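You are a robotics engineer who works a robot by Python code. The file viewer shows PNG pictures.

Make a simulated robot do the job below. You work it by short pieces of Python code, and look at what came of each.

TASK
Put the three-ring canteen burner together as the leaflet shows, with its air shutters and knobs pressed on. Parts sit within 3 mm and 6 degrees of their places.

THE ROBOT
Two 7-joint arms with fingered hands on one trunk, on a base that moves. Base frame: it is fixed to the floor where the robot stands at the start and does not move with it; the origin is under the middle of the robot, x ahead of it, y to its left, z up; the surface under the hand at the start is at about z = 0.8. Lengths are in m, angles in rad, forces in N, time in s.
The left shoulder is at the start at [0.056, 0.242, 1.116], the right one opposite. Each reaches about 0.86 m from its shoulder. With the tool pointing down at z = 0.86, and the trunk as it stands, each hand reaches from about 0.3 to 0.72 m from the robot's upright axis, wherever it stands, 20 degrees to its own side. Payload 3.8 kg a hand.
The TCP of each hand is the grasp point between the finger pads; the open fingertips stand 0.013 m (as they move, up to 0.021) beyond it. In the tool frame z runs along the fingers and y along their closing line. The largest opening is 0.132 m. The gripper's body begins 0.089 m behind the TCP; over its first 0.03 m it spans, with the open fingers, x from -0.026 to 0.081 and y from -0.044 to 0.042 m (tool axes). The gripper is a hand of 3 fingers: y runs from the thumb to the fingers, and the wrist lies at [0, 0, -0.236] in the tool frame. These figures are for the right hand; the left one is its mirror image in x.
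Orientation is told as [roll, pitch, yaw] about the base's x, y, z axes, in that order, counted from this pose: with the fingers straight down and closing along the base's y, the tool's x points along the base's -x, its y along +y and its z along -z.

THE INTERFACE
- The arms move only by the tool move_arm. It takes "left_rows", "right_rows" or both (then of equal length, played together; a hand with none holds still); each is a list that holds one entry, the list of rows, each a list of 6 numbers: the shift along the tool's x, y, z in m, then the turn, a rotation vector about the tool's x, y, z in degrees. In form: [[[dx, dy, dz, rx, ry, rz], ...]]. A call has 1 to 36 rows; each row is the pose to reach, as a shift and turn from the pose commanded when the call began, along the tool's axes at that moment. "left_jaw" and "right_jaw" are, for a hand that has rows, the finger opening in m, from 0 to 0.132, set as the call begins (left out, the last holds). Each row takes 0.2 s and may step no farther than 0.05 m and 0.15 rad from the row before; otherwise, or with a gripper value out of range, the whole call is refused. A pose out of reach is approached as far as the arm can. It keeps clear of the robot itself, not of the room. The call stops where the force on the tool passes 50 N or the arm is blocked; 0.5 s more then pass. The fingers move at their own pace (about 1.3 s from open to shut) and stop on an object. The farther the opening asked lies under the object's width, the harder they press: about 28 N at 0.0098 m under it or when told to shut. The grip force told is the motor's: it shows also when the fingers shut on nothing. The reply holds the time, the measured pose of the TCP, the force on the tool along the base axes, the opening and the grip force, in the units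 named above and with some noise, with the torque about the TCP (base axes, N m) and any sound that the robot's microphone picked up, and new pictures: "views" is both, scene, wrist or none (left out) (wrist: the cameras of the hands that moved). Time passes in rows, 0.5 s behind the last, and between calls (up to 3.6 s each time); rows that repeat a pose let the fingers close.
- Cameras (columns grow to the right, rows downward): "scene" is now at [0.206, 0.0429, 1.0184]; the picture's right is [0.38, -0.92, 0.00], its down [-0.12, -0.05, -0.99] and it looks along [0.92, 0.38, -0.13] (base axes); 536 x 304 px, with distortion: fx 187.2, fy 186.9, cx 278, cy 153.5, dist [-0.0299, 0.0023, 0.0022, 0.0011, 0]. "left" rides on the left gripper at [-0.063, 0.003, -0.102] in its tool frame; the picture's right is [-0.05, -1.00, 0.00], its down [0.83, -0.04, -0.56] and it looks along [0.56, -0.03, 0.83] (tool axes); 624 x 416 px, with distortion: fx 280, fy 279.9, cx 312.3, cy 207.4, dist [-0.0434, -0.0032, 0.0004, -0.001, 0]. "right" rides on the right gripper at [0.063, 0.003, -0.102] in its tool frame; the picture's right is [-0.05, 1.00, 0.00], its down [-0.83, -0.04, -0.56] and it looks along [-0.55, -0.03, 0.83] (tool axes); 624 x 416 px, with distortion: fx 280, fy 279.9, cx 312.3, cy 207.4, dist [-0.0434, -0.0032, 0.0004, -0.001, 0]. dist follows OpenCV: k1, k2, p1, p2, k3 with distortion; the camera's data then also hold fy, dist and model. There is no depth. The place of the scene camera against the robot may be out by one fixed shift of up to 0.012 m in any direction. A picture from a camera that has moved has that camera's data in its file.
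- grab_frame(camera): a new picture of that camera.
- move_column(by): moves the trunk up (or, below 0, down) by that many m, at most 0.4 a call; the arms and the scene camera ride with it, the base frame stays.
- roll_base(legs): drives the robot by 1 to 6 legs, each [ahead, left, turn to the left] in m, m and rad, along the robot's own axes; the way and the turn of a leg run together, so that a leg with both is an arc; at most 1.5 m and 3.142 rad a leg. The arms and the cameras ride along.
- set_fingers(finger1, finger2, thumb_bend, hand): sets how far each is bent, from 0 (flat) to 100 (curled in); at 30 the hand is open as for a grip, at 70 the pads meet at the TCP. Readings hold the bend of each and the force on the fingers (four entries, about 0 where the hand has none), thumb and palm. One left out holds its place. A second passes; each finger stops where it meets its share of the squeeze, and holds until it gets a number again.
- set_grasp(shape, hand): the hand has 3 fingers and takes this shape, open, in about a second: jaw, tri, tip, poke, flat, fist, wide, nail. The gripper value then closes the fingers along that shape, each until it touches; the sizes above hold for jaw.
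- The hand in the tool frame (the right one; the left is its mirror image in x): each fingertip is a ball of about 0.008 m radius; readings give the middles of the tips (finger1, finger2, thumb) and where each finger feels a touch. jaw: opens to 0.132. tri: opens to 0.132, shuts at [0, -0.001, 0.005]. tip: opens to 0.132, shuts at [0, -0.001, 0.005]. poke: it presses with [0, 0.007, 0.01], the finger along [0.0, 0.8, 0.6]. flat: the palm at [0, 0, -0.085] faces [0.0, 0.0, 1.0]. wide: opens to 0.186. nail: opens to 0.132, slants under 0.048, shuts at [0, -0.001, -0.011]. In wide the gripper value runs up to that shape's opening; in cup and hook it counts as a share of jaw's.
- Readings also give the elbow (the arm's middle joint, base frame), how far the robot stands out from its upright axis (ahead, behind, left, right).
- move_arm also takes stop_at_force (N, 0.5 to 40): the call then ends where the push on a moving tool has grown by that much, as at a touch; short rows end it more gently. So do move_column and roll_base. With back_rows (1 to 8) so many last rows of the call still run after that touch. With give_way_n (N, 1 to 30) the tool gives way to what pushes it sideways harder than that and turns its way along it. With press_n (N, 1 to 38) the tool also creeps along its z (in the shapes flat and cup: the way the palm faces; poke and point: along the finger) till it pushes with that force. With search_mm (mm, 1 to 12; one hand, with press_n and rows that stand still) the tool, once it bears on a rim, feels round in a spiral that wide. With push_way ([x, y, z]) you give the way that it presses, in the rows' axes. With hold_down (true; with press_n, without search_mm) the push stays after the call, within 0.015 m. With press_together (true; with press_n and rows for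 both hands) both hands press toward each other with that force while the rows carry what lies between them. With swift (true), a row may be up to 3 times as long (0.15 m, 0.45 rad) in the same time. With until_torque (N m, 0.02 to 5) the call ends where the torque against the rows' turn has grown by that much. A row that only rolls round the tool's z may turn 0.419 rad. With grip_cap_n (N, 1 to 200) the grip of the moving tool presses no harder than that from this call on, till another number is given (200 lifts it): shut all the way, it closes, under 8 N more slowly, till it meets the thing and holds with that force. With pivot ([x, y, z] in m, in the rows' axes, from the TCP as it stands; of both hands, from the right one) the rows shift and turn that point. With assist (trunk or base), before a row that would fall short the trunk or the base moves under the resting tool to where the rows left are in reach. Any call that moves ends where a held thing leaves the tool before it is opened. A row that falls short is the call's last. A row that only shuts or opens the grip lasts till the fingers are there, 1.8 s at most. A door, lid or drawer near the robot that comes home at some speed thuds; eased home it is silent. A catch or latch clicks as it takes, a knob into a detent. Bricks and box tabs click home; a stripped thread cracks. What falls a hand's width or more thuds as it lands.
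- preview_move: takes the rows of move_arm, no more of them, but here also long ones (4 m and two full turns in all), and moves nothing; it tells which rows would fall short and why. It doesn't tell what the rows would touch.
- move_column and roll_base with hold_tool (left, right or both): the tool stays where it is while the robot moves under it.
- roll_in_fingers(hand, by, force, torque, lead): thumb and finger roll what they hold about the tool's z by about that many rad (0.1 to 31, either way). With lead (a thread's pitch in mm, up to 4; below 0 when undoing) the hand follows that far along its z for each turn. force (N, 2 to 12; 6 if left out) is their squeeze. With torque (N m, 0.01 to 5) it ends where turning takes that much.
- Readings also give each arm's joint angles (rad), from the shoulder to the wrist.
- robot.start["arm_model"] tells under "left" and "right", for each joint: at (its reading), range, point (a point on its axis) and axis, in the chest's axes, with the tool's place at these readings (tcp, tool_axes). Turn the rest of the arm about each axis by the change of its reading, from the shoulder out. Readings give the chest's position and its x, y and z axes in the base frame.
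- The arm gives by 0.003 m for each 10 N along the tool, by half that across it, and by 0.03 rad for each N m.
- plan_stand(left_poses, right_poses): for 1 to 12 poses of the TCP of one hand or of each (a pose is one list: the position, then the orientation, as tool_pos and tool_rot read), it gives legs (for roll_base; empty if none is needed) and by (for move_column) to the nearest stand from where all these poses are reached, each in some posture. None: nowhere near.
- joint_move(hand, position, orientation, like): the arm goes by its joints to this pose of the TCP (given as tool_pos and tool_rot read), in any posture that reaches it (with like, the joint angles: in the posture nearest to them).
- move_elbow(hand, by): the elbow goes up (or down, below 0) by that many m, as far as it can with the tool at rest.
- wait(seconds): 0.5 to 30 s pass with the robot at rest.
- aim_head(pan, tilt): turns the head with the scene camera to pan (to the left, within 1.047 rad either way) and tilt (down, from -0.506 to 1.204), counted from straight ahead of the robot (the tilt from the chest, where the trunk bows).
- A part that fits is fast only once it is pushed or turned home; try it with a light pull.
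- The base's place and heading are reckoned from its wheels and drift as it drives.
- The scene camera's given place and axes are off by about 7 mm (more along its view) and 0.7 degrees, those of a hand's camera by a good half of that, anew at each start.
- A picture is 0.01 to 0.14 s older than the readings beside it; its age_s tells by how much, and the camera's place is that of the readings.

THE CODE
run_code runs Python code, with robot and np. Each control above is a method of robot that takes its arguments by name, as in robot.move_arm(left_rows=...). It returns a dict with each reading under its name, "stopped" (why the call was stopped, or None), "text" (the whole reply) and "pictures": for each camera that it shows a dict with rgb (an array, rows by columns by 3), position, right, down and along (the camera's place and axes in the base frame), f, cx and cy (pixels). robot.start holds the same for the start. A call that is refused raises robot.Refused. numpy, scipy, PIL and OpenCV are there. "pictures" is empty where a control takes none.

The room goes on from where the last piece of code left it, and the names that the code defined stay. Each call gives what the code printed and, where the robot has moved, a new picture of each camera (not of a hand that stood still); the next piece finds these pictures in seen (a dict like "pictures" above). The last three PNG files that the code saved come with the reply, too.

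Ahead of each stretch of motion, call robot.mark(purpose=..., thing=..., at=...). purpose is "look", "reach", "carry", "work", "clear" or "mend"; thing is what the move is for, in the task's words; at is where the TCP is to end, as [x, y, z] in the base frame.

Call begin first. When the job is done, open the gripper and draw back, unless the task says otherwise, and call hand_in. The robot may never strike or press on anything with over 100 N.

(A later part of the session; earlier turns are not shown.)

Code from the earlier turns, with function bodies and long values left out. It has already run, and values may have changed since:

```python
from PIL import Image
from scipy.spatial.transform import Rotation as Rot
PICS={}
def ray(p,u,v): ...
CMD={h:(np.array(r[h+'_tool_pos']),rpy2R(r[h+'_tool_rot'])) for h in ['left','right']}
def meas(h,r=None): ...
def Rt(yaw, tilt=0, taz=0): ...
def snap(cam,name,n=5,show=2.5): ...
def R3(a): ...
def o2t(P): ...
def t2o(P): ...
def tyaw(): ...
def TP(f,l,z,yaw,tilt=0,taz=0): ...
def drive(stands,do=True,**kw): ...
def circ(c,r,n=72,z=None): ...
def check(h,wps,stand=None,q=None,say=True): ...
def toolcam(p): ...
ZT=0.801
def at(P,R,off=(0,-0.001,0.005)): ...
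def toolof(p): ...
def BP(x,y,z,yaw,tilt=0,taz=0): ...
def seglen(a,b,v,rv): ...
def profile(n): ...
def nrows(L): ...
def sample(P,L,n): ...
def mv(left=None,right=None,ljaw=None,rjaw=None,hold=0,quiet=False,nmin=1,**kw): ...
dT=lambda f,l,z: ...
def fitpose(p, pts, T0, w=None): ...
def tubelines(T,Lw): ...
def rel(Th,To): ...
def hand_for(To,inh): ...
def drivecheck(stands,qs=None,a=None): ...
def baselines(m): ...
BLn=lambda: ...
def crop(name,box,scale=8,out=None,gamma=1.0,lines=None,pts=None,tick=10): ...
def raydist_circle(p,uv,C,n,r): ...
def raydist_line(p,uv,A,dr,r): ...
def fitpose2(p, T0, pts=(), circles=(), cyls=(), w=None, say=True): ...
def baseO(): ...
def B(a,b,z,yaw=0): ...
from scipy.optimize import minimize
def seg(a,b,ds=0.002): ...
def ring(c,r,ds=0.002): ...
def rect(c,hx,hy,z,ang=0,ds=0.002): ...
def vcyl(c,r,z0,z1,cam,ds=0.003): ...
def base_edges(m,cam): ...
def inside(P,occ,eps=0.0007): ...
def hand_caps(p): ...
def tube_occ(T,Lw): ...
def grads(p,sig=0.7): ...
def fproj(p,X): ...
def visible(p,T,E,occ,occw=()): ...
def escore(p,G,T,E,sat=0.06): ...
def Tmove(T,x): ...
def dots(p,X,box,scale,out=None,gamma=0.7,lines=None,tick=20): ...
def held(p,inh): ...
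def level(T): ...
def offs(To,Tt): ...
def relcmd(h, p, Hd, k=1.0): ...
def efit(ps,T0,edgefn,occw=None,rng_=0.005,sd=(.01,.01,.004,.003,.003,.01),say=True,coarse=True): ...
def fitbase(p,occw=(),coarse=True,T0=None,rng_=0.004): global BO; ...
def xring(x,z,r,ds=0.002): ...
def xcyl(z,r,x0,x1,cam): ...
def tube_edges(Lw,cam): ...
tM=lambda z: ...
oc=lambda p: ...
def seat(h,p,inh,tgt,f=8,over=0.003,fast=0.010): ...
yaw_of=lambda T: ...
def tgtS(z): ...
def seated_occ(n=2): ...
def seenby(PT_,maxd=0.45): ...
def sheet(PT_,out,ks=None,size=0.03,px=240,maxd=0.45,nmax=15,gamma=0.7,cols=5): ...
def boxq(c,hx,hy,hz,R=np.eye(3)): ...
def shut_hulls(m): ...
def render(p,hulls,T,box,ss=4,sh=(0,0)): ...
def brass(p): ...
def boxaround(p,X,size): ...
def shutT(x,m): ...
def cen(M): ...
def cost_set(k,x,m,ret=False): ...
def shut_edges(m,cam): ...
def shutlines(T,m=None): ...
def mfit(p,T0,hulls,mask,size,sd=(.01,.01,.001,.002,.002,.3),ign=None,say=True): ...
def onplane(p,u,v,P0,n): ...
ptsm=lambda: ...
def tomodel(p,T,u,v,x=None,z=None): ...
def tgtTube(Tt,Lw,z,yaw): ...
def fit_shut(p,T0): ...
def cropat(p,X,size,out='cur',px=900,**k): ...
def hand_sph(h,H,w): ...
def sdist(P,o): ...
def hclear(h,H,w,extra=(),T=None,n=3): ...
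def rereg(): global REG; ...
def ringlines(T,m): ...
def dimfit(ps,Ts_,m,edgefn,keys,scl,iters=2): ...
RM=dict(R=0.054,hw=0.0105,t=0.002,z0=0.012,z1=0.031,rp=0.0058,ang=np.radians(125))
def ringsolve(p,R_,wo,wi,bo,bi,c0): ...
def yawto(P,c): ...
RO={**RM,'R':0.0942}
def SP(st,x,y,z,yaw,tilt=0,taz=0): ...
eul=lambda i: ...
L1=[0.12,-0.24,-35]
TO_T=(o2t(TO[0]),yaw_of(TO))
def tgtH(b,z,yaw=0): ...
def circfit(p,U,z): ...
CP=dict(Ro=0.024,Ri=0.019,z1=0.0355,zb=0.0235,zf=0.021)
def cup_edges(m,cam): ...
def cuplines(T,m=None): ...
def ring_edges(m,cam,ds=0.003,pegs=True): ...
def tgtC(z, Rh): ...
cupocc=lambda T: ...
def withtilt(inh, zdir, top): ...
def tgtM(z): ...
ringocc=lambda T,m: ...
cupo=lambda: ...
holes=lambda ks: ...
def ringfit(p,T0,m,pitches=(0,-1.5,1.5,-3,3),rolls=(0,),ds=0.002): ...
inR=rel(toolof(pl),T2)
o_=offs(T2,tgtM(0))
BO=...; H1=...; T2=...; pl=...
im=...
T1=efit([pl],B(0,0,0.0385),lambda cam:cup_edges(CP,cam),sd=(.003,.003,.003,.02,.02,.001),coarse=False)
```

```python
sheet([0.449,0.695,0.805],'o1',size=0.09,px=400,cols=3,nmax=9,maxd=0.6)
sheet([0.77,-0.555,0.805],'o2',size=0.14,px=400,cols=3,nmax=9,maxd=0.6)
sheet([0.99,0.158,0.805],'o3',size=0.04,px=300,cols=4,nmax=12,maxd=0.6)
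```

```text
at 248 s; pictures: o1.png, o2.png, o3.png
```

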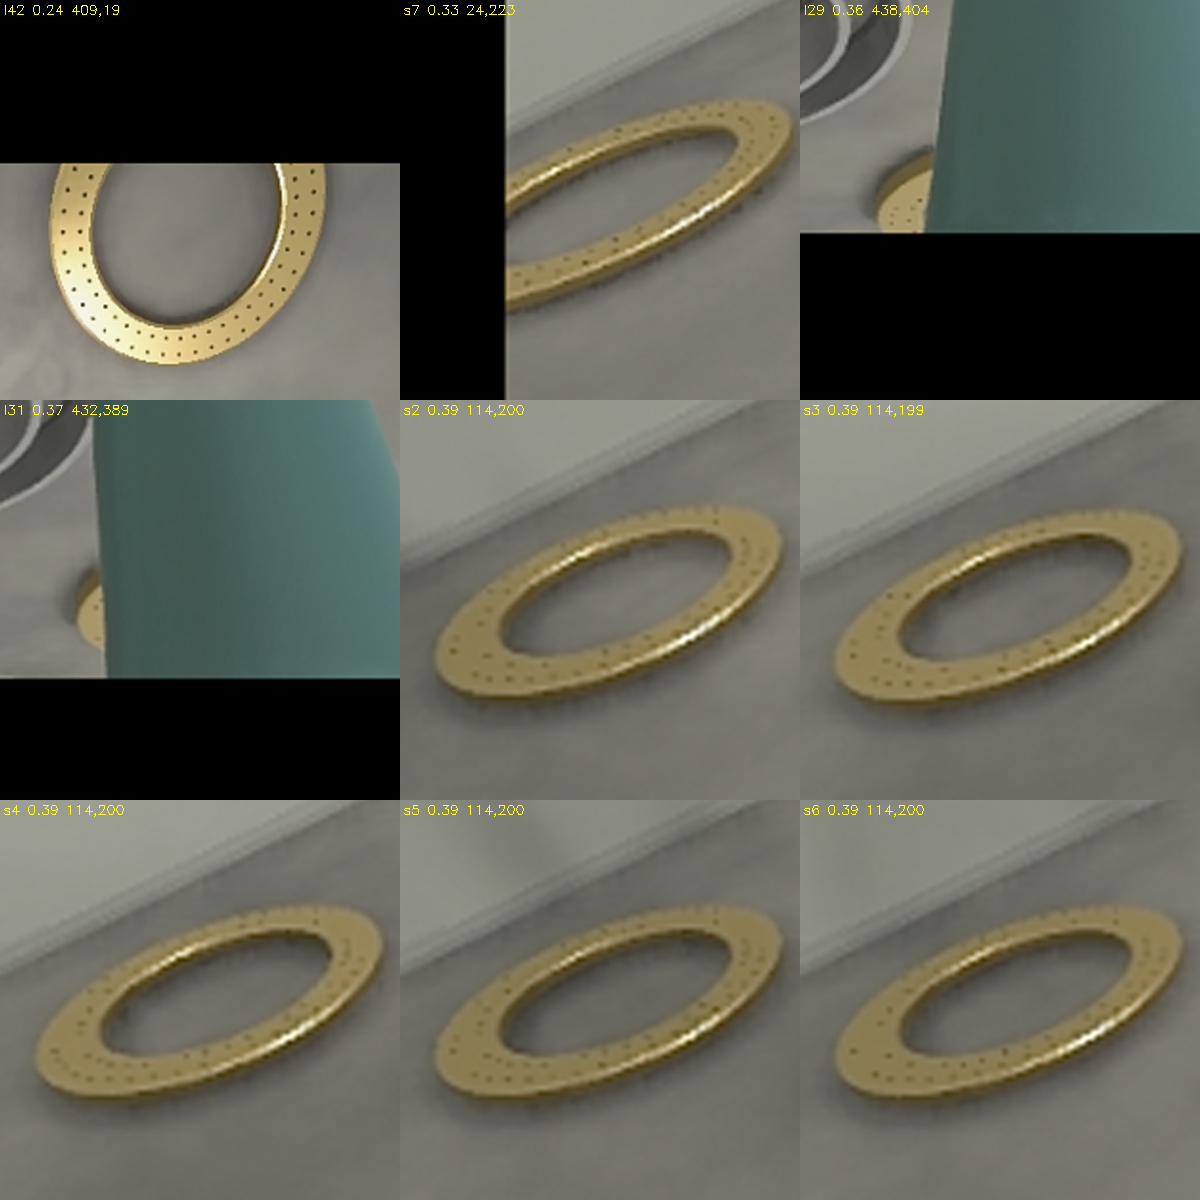

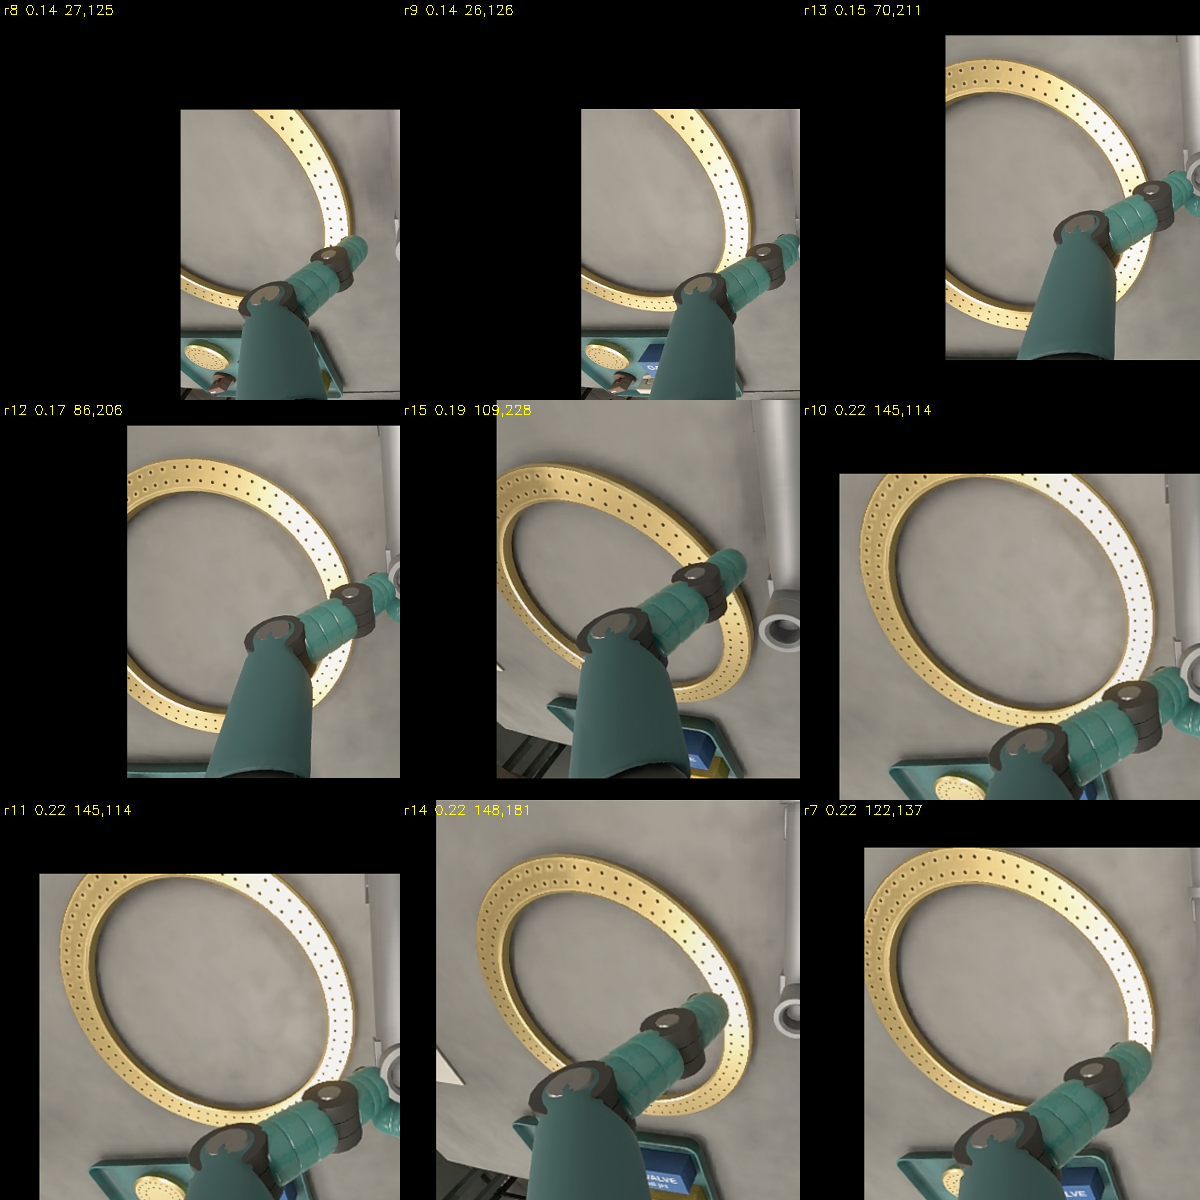

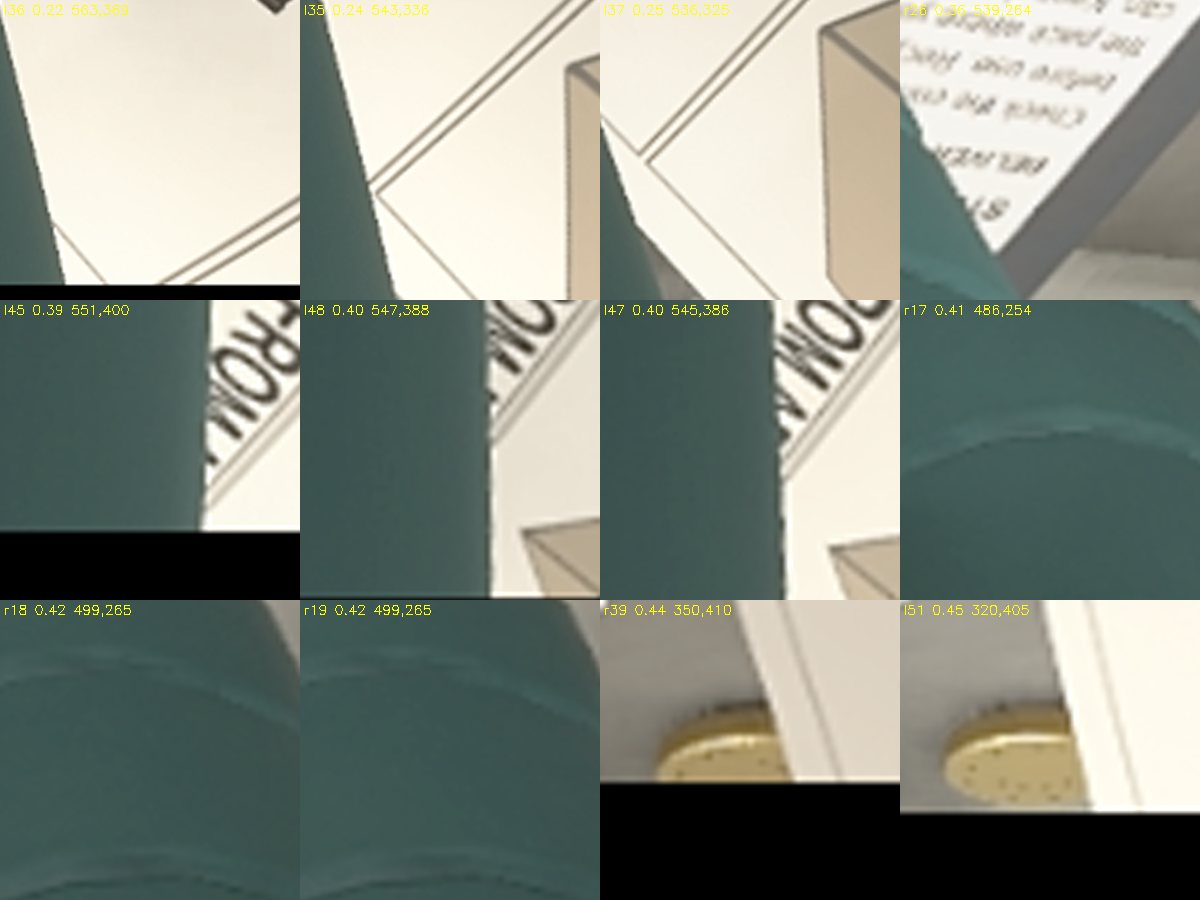

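```python
im=crop('r8',(0,200,130,290),9,'cur',gamma=0.7,tick=10)
im=crop('r15',(0,130,130,280),8,'cur2',gamma=0.7,tick=10)
im=crop('l29',(385,375,425,416),24,'cur3',gamma=0.7,tick=5)
```

```text
at 248 s; pictures: cur.png, cur2.png, cur3.png
```

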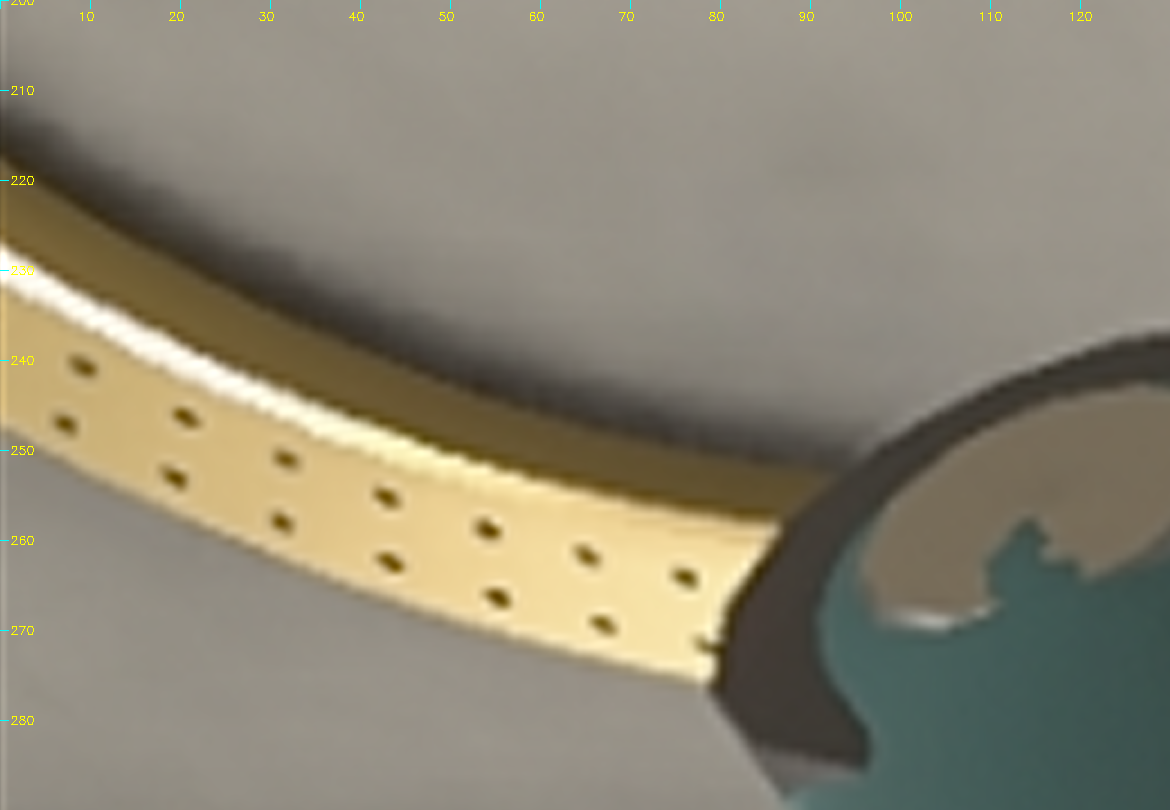

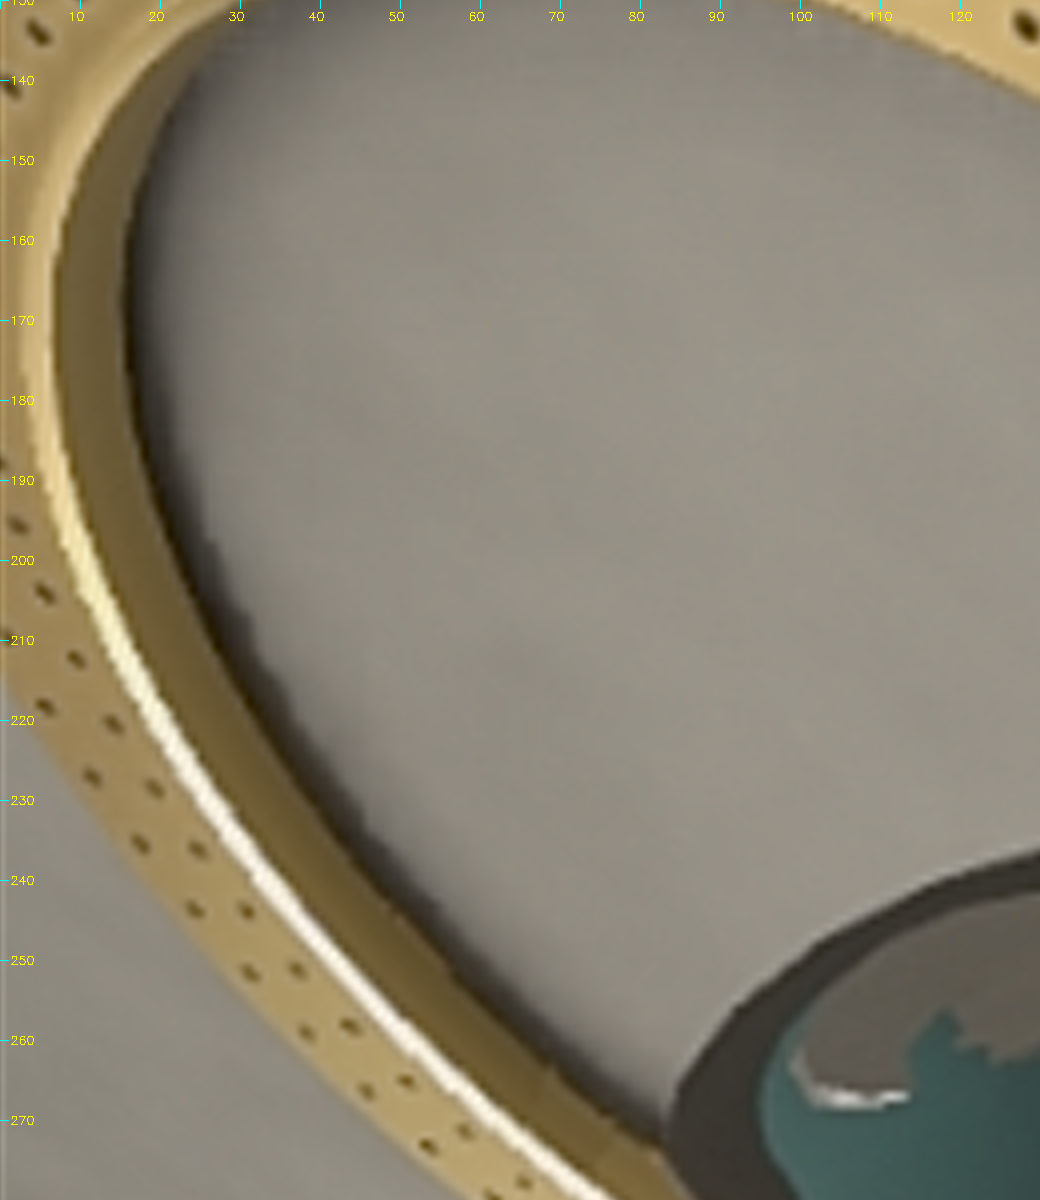

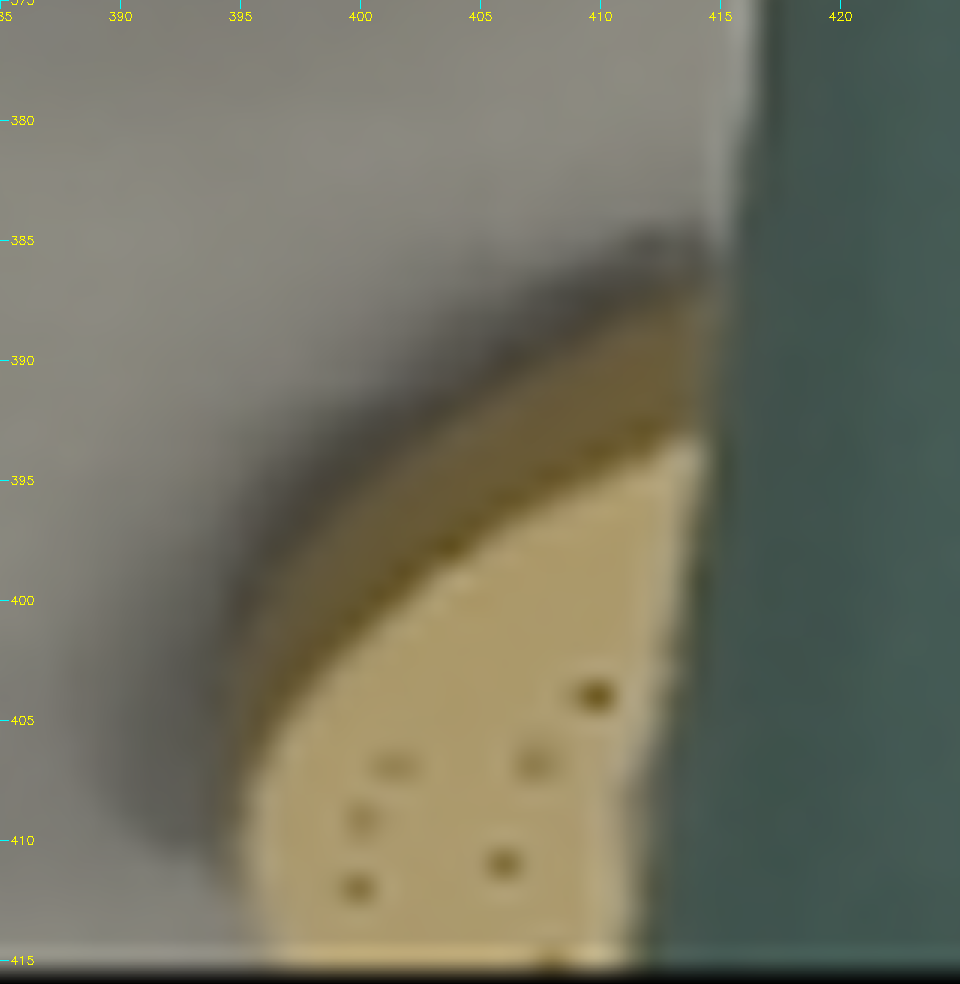

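```python
def cap_edges(m,cam,ds=0.002):
    Ro,Ri,zb,zt,ch=m['Ro'],m['Ri'],m['zb'],m['zt'],m['ch'];E=[ring([0,0,zt-ch],Ro,ds),ring([0,0,zb],Ro,ds)]
    if Ri>0:E+=[ring([0,0,zt-ch],Ri,ds),ring([0,0,zb],Ri,ds)]
    occ=[('ann',np.zeros(2),Ri-0.0004,Ro+0.0004,zb+0.0002,zt-ch+0.0005)]
    return np.vstack(E),occ
def caplines(T,m):
    f=lambda P:np.array(P)@T[1].T+T[0];L=[]
    for r_ in (m['Ro'],m['Ri']):
        if r_>0:L+=[f(circ([0,0,m['zt']-m['ch']],r_,120)),(f(circ([0,0,m['zb']],r_,120)),(0,255,255))]
    return L
KO=dict(Ro=0.1045,Ri=0.084,zb=0.003,zt=0.009,ch=0.001)
ks=['r7','r8','r10','r12','r14','r15'];ps=[PICS[k] for k in ks]
T0=efit([PICS['r7']],(t2o([0.77,-0.555,ZT]),np.eye(3)),lambda cam:cap_edges(KO,cam),sd=(.02,.02,.0001,.0001,.0001,.0001),rng_=0.016)
G1=[(grads(p_,1.5),grads(p_,0.7)) for p_ in ps];VI=[]
for p_ in ps:
    E,occ=cap_edges(KO,p_['position']-T0[0]);VI.append(visible(p_,T0,E,occ,hand_caps(p_)))
E0=cap_edges(KO,None)[0];r0=np.hypot(E0[:,0],E0[:,1]);isO=r0>0.095;isT=E0[:,2]>0.005
def f(x,k):
    E=E0.copy();E[:,:2]*=((r0+np.where(isO,x[3],x[4])*0.001)/r0)[:,None];E[:,2]+=x[2]*0.001+np.where(isT,0,x[5])*0.001
    return -sum(escore(p_,g_[k],(T0[0]+[x[0]*0.001,x[1]*0.001,0],T0[1]),E[v_]).mean() for p_,g_,v_ in zip(ps,G1,VI))/len(ps)
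for z0 in (-3,0,3,6):
    x=np.array([0,0,z0,0,0,0.])
    for k in (0,1,1): s=minimize(f,x,args=(k,),method='Nelder-Mead',options=dict(initial_simplex=np.vstack([x,x+np.eye(6)]),maxfev=500));x=s.x
    print(z0,round(s.fun,3),x.round(1),'wall top',round(8+x[2],1),'wall bottom',round(3+x[2]+x[5],1),'Ro',round(104.5+x[3],1),'Ri',round(84+x[4],1))
```

```text
efit n 523 score 0.717 shift mm [  7.  -10.4  -0. ] rot deg [-0. -0.  0.]
-3 -0.701 [ 1.2 -0.1 -0.3 -1.5  0.7 -1.6] wall top 7.7 wall bottom 1.1 Ro 103.0 Ri 84.7
0 -0.742 [-0.1 -0.8 -2.1 -0.1  1.5  4.7] wall top 5.9 wall bottom 5.6 Ro 104.4 Ri 85.5
3 -0.742 [-0.1 -0.8 -2.1 -0.   1.5  4.7] wall top 5.9 wall bottom 5.5 Ro 104.5 Ri 85.5
6 -0.742 [-0.1 -0.8 -2.1 -0.   1.5  4.7] wall top 5.9 wall bottom 5.6 Ro 104.5 Ri 85.5
at 248 s; pictures: none, as the robot has not moved
```

```python
cc=T0[0]+[-0.0001,-0.0008,0]
def zon(p,u,v,r_):  # height at which the ray leaves the cylinder of radius r_ round cc
    d=ray(p,u,v);o=p['position']-cc;a=d[:2]@d[:2];b=o[:2]@d[:2];c_=o[:2]@o[:2]-r_**2;t=(-b+np.sqrt(b*b-a*c_))/a;return round(1000*(p['position'][2]+t*d[2]-ZT),1)
for k,top,bot,sil in (('r15',[(6.5,170),(10,195),(21,218),(39,243),(58,264)],[(15.5,168),(19,190),(30,214),(47,240),(68,262.5)],[(10,231),(30,254),(50,274)]),('r8',[(0,226.5),(20,237.3),(50,250.3),(80,257.7)],[(0,218),(20,228.5),(50,242.7),(80,251.3)],[(0,247.5),(30,261),(60,271.8)])):
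    print(k,[zon(PICS[k],*a,0.0845) for a in top],[zon(PICS[k],*a,0.0845) for a in bot],[zon(PICS[k],*a,0.1035) for a in sil])
Tc=(cc,np.eye(3));KO.update(Ro=0.1043,Ri=0.0843,zb=0.001,zt=0.007)
im=crop('r7',(0,0,260,280),4,'cur',gamma=0.7,lines=caplines(Tc,KO),tick=20)
im=crop('r15',(0,60,330,330),3,'cur2',gamma=0.7,lines=caplines(Tc,KO),tick=20)
```

```text
r15 [np.float64(6.3), np.float64(6.7), np.float64(6.2), np.float64(5.8), np.float64(6.3)] [np.float64(0.2), np.float64(0.0), np.float64(-0.5), np.float64(-0.1), np.float64(0.3)] [np.float64(8.1), np.float64(7.8), np.float64(8.4)]
r8 [np.float64(5.9), np.float64(5.7), np.float64(6.3), np.float64(6.3)] [np.float64(0.7), np.float64(-0.2), np.float64(0.3), np.float64(0.6)] [np.float64(7.8), np.float64(7.3), np.float64(7.7)]
at 248 s; pictures: cur.png, cur2.png
```

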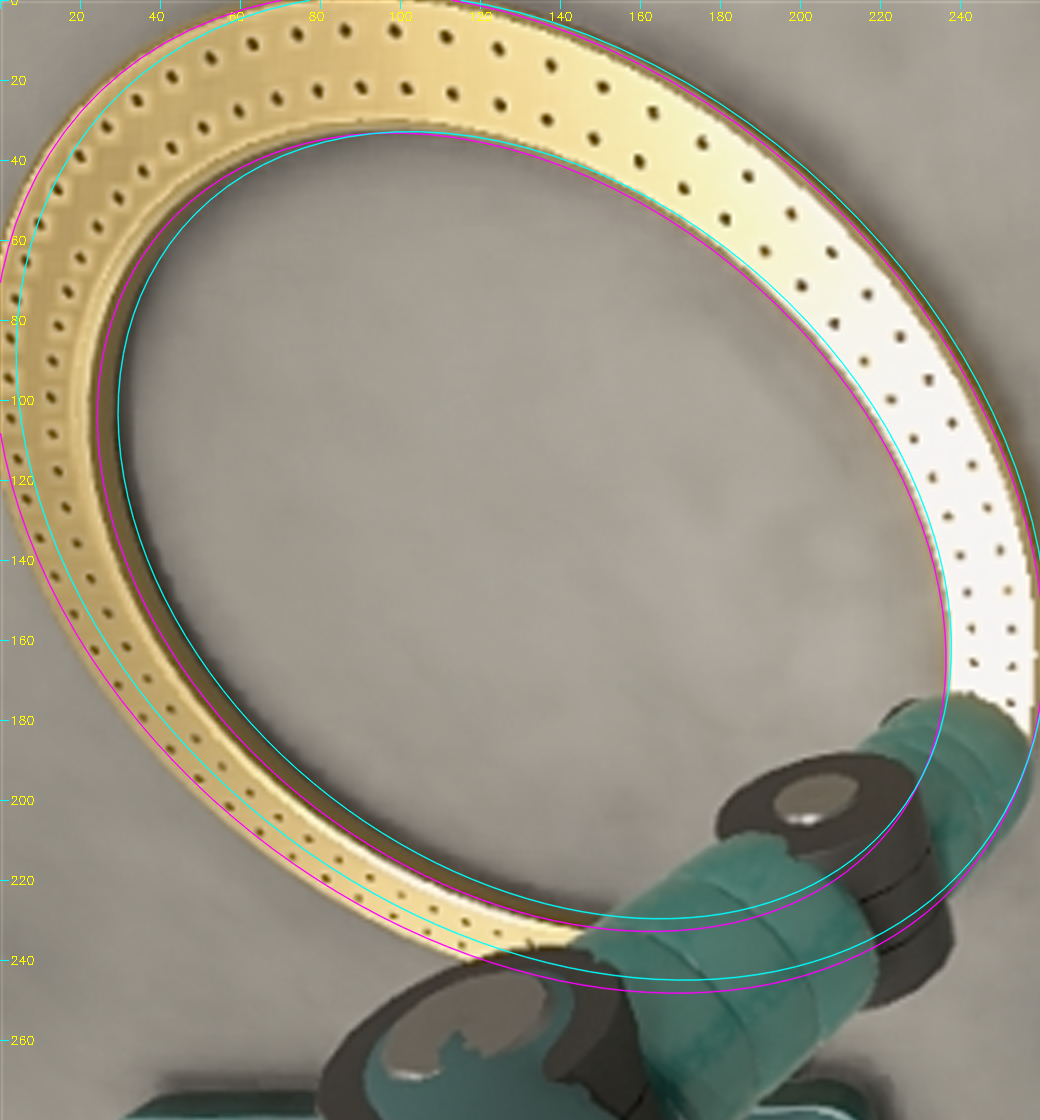

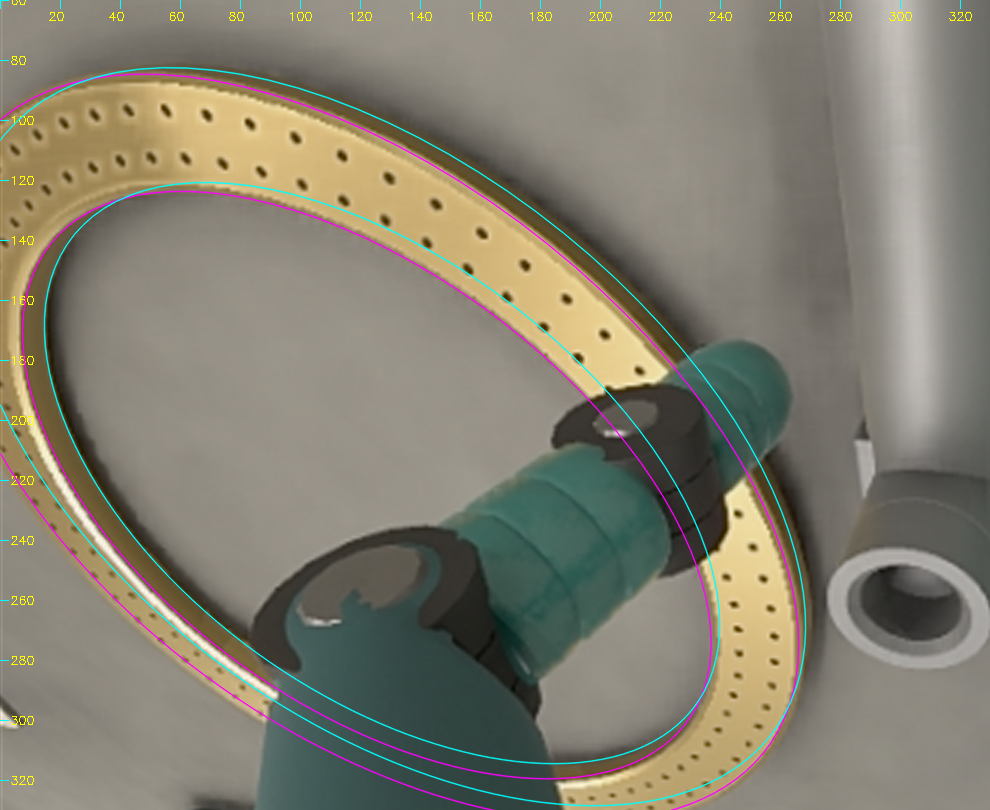

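```python
im=np.hstack([crop('l46',(0,120,170,300),4,None,gamma=0.6,tick=10),crop('l46',(440,140,590,320),4,None,gamma=0.6,tick=10)]);Image.fromarray(im).save('cur.png')
s_=snap('scene','s12',show=0);im=crop(s_,(200,0,320,140),7,'cur2',gamma=0.8,tick=10)
print(PICS['l46']['read']['left_fingertips'],PICS['l46']['read']['left_bend'],PICS['l51']['read']['left_fingertips'],PICS['l51']['read']['left_bend'])
```

```text
[[-0.0117, 0.0787, 0.0014], [0.0119, 0.0789, 0.0027], [-0.0002, -0.0797, 0.0006]] [26.0, 26.0, 27.0] [[-0.0118, 0.066, 0.0064], [0.0118, 0.0664, 0.006], [-0.0003, -0.0747, 0.0049]] [35.0, 35.0, 31.0]
at 248 s; pictures: cur.png, cur2.png
```

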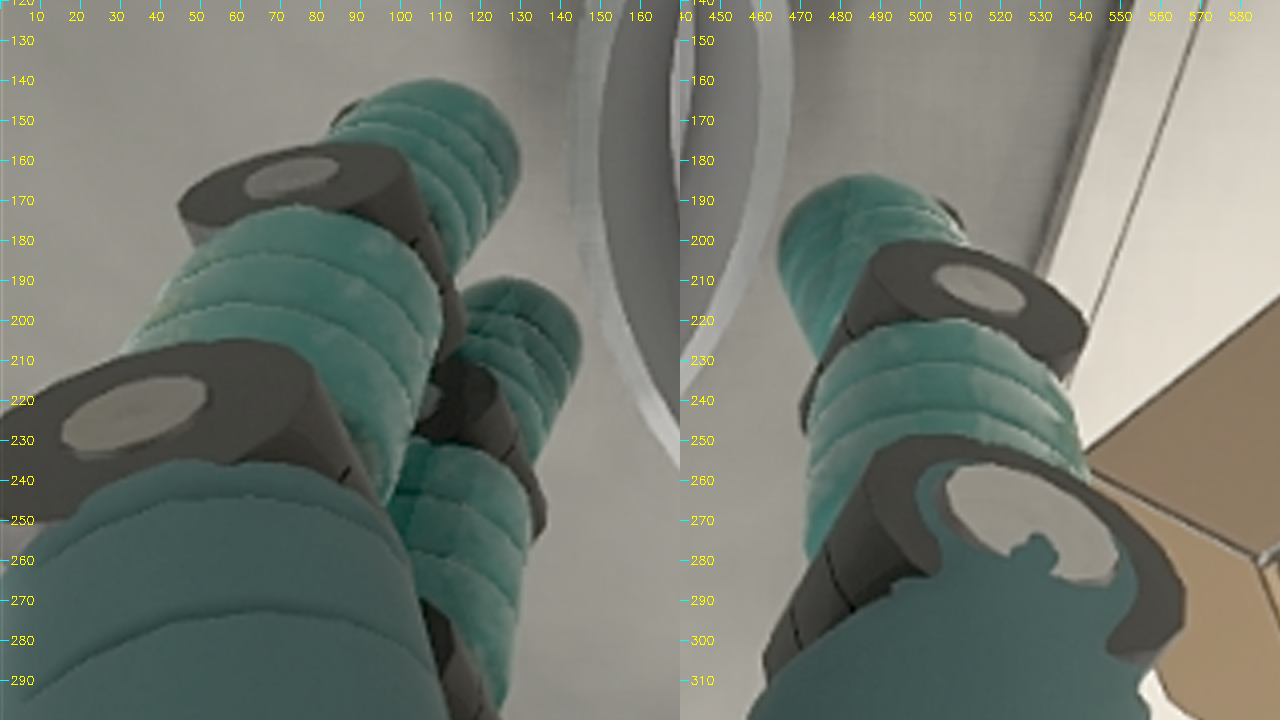

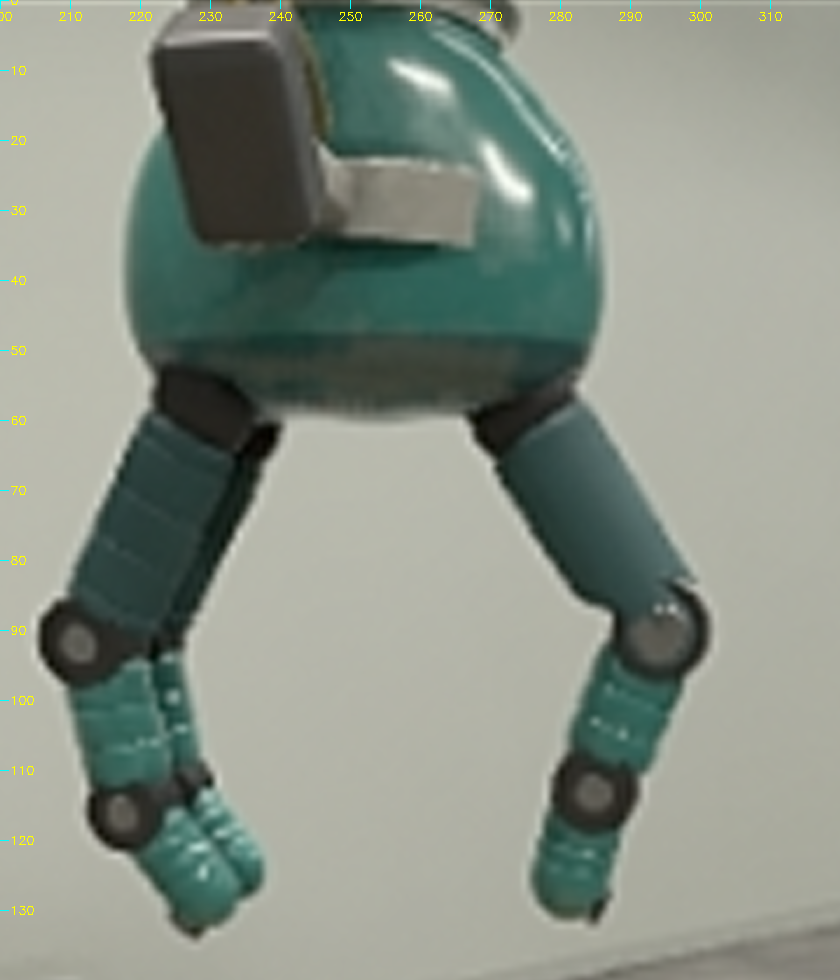

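```python
q=toolcam(PICS['l46'])
for nm,u,v,x_ in (('f hub',73,164.5,-0.021),('f mid',33.5,224,-0.022),('th hub',515,212,-0.0095),('th mid',528,270,-0.011),('f tip',108,160.5,-0.012),('th tip',485.5,203,0)):
    print(nm,onplane(q,u,v,np.array([x_,0,0]),np.array([1.,0,0])).round(4))
print('nail',onplane(q,86,148,np.array([-0.015,0,0]),np.array([1.,0,0])).round(4),onplane(q,508,193,np.array([-0.003,0,0]),np.array([1.,0,0])).round(4))
```

```text
f hub [-0.021   0.0716 -0.0231]
f mid [-0.022   0.0584 -0.0538]
th hub [-0.0095 -0.0761 -0.0207]
th mid [-0.011  -0.0601 -0.0507]
f tip [-0.012   0.0767 -0.0011]
th tip [ 0.     -0.0799  0.0001]
nail [-0.015   0.0875  0.0033] [-0.003  -0.092   0.0048]
at 248 s; pictures: none, as the robot has not moved
```

```python
cl=CMD['left'];BO=level(BO)
LT_=BP(0.47,0.27,0.98,105);RT_=BP(0.50,-0.08,1.15,-20,10,0)
qL=check('left',[(cl[0]+[0,0,0.06],cl[1]),LT_]);qR=check('right',[RT_])
route4=[[0.05,0.13,-8],[0.05,-0.09,-22],L1]
drive(route4,do=False);drivecheck(route4,{'left':qL,'right':qR})
check('left',[TP(0.773,-0.277,0.9,72),TP(0.773,-0.277,0.832,72)],stand=L1,q=qL)
robot.mark(purpose='clear',thing='middle ring body',at=list(map(float,LT_[0])))
r=mv(left=[cl],ljaw=0.141,hold=1,quiet=True);print(r['left_width'],r['left_finger forces'])
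pl=snap('left','l52',show=0)
T2=ringfit(pl,held(pl,inR),RM,(0,))
fitbase(pl,seated_occ(3)+cupo()+ringocc(T2,RM),rng_=0.003);print(offs(T2,tgtM(0)))
```

```text
left err max 0.0000/0.000 end 0.0000 q [ 1.22  1.12 -0.86  1.72 -1.63  1.74  1.09] elbowT [0.331 0.712 1.168] {'leftwall': (0.058, 'elbow')}
right err max 0.0000/0.000 end 0.0000 q [ 1.82  0.77 -1.06  1.48  1.63 -1.8  -0.1 ] elbowT [ 0.414 -0.081  1.287] {}
leg [-0.031 -0.113 -0.155] min clearance table, mailer [0.163 0.025]
leg [ 0.057 -0.213 -0.244] min clearance table, mailer [0.189 0.027]
leg [ 0.133 -0.099 -0.227] min clearance table, mailer [0.111 0.05 ]
arms on the drive: {('left', 'leftwall'): (0.058, 'elbow'), ('right', 'leaflet'): (0.071, 'tips'), ('left', 'leaflet'): (0.088, 'hand')}
left err max 0.0000/0.000 end 0.0000 q [ 1.13  0.91 -0.97  1.1  -1.81  1.46  0.68] elbowT [ 0.587 -0.046  1.107] {'leaflet': (0.111, 'hand')}
0.1385 [0.0, 0.0, 0.0, 0.1, 0.0, 0.0]
ringfit 0.758 [-0.0007 -0.0027  0.0322] tilt [ 0.8 -0.7]
efit n 392 score 0.644 shift mm [-1.2 -0.7  0.6] rot deg [ 0.02 -0.05  0.03]
(array([-0.9, -0.3,  5.2]), array([ 0.1,  0.1, -0.1]))
at 250 s; pictures: scene, left
```

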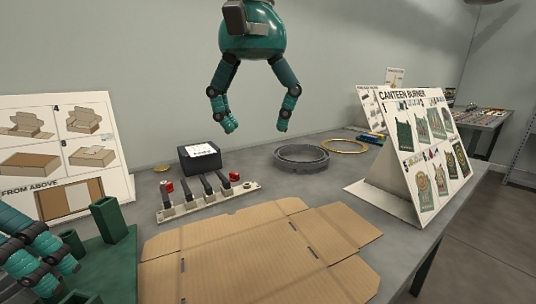

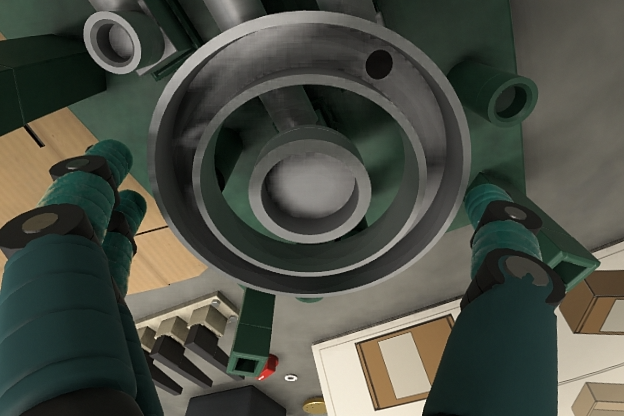

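```python
r=mv(left=[(cl[0]+[0,0,0.018],cl[1],0.012),(cl[0]+[0,0,0.06],cl[1]),LT_],right=[RT_])
robot.mark(purpose='reach',thing='outer ring body',at=list(map(float,t2o([0.773,-0.277,0.832]))))
r=drive(route4)
pl=snap('left','l53',show=0)
TO=efit([pl],(t2o(TO_T[0]),R3(np.radians(TO_T[1]+tyaw()))),lambda cam:ring_edges(RO,cam),sd=(.01,.01,.001,.002,.002,.05),rng_=0.012)
print(o2t(TO[0]),yaw_of(TO))
im=crop(pl,(280,0,624,260),3,'cur',gamma=0.7,lines=ringlines(TO,RO),tick=20)
```

```text
t 252.8 stopped: None | base [0.0432, 0.2542, 0.192] chest [0.0241, 0.2514, 1.1825]
left pos [0.4538, 0.6092, 0.9798] rot [1.000e-01 1.000e-01 1.159e+02] F [0.1, -0.6, -0.3] M [0.03, 0.03, -0.01] w 0.1385 g 0.0 q [1.227, 1.121, -0.867, 1.717, -1.63, 1.735, 1.091] elb [0.1997, 0.763, 1.1676]
right pos [0.5479, 0.2717, 1.1492] rot [ 3.4 -9.5 -9.2] F [0.1, 0.4, -0.1] M [0.0, 0.0, -0.02] w 0.0614 g 0.1 q [1.857, 0.791, -1.121, 1.499, 1.669, -1.763, -0.093] elb [0.4157, -0.0088, 1.297]
  >> left joints allow a turn about the tool's z of: [4.014, -1.92]
  >> right joints allow a turn about the tool's z of: [3.142, -2.793]
  T [0.5541 0.5185 0.9798] err [ 0.0008  0.0003 -0.0002] elbowT [0.331 0.714 1.168] ff [0.0, 0.0, 0.1, 0.1, 0.0, 0.0]
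  T [0.5875 0.1697 1.1492] err [-0.0014  0.0006 -0.0008] elbowT [ 0.408 -0.083  1.297] ff [0.1, 0.1, 0.1, 0.0, 0.0, 0.0]
leg [-0.031 -0.113 -0.155] min clearance table, mailer [0.163 0.025]
leg [ 0.057 -0.213 -0.244] min clearance table, mailer [0.189 0.027]
leg [ 0.133 -0.099 -0.227] min clearance table, mailer [0.111 0.05 ]
t 258.3 stopped: None | base [0.1593, -0.2164, -0.429] chest [0.1419, -0.2079, 1.1831]
left pos [0.6994, -0.1649, 0.9804] rot [ 0.   0.1 80.4] F [0.2, 0.6, 0.8] M [-0.02, 0.0, -0.02] w 0.1385 g 0.0 q [1.227, 1.122, -0.867, 1.716, -1.628, 1.735, 1.089] elb [0.5824, 0.1032, 1.1701]
right pos [0.5794, -0.4977, 1.1502] rot [  3.4  -9.9 -44.9] F [-0.2, 0.3, -1.5] M [0.0, 0.0, 0.02] w 0.0614 g 0.1 q [1.859, 0.789, -1.121, 1.497, 1.667, -1.763, -0.094] elb [0.3095, -0.6499, 1.3004]
stand (table coords) [  0.119  -0.243 -34.684]
efit n 628 score 0.761 shift mm [ 1.3 -7.1 -0.2] rot deg [-0.03 -0.03 -0.37]
[ 0.76618608 -0.27604102  0.80054406] -108.86625950074345
at 258 s; pictures: scene, right, left, cur.png
```

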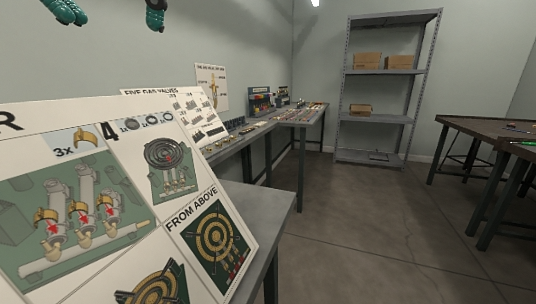

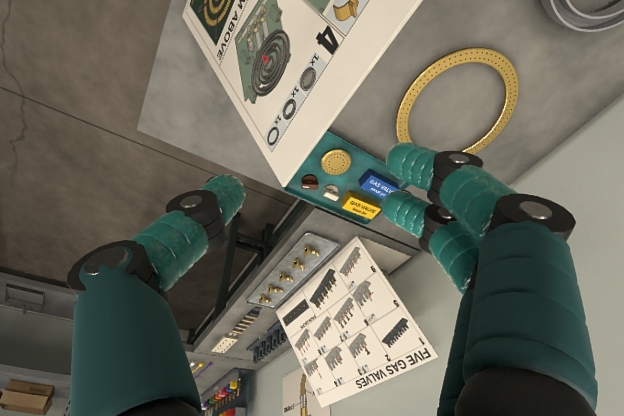

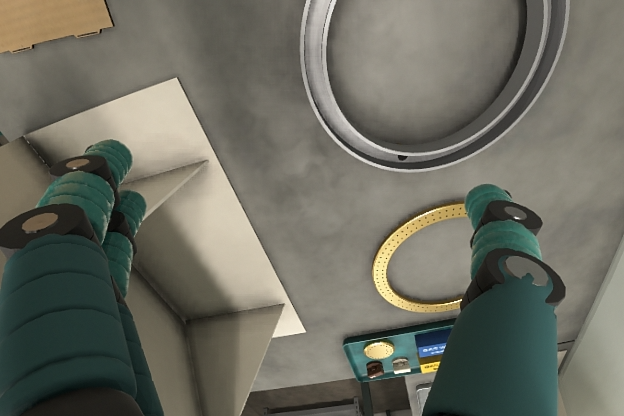

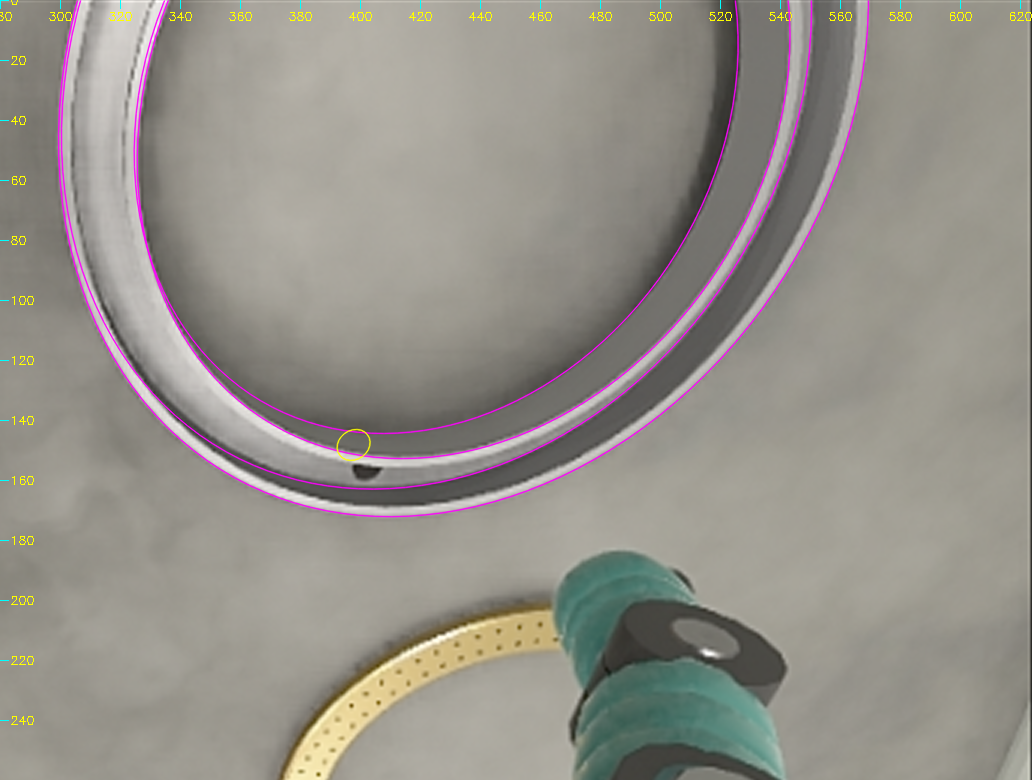

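```python
Rg=Rt(yaw_of(TO)+180+tyaw());G=at(TO[0]+[0,0,0.0355],Rg,(0,0,-0.003));H=relcmd('left',pl,G,k=0)
wps=[(H[0]+[0,0,0.075]+dT(-0.02,0,0),H[1]),(H[0]+[0,0,0.03],H[1],0.025),(H[0]+[0,0,0.012],H[1],0.008),(*H,0.006)]
r=mv(left=wps,ljaw=0.116)
pl=snap('left','l54',show=0)
TO=efit([pl],TO,lambda cam:ring_edges(RO,cam),sd=(.004,.004,.002,.003,.003,.02),rng_=0.004)
inO=rel(toolof(pl),TO);print(inO[0].round(4),r['left_fingertips'])
im=crop(pl,(0,0,624,416),2,'cur',gamma=0.7,lines=ringlines(TO,RO),tick=50)
```

```text
t 261.1 stopped: None | base [0.1594, -0.2165, -0.429] chest [0.1421, -0.2099, 1.1829]
left pos [0.8011, -0.1371, 0.8323] rot [ 0.2  0.1 81. ] F [0.5, 0.1, 0.2] M [0.0, 0.01, 0.01] w 0.1156 g 0.2 q [1.122, 0.922, -0.981, 1.145, -1.799, 1.463, 0.679] elb [0.5818, 0.0629, 1.1092]
  >> left joints allow a turn about the tool's z of: [3.665, -2.269]
  T [ 0.7651 -0.2772  0.8323] err [-0.0009 -0.0013 -0.0007] elbowT [ 0.584 -0.042  1.109] ff [0.0, 0.1, 0.0, 0.0, 0.0, 0.0]
efit n 582 score 0.714 shift mm [-1.9 -0.2  2.2] rot deg [-0.03  0.09 -0.25]
[-0.003  -0.0005  0.0302] [[-0.0123, 0.0658, 0.0049], [0.0125, 0.0661, 0.0044], [-0.0011, -0.0672, 0.0041]]
at 261 s; pictures: scene, left, cur.png
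```

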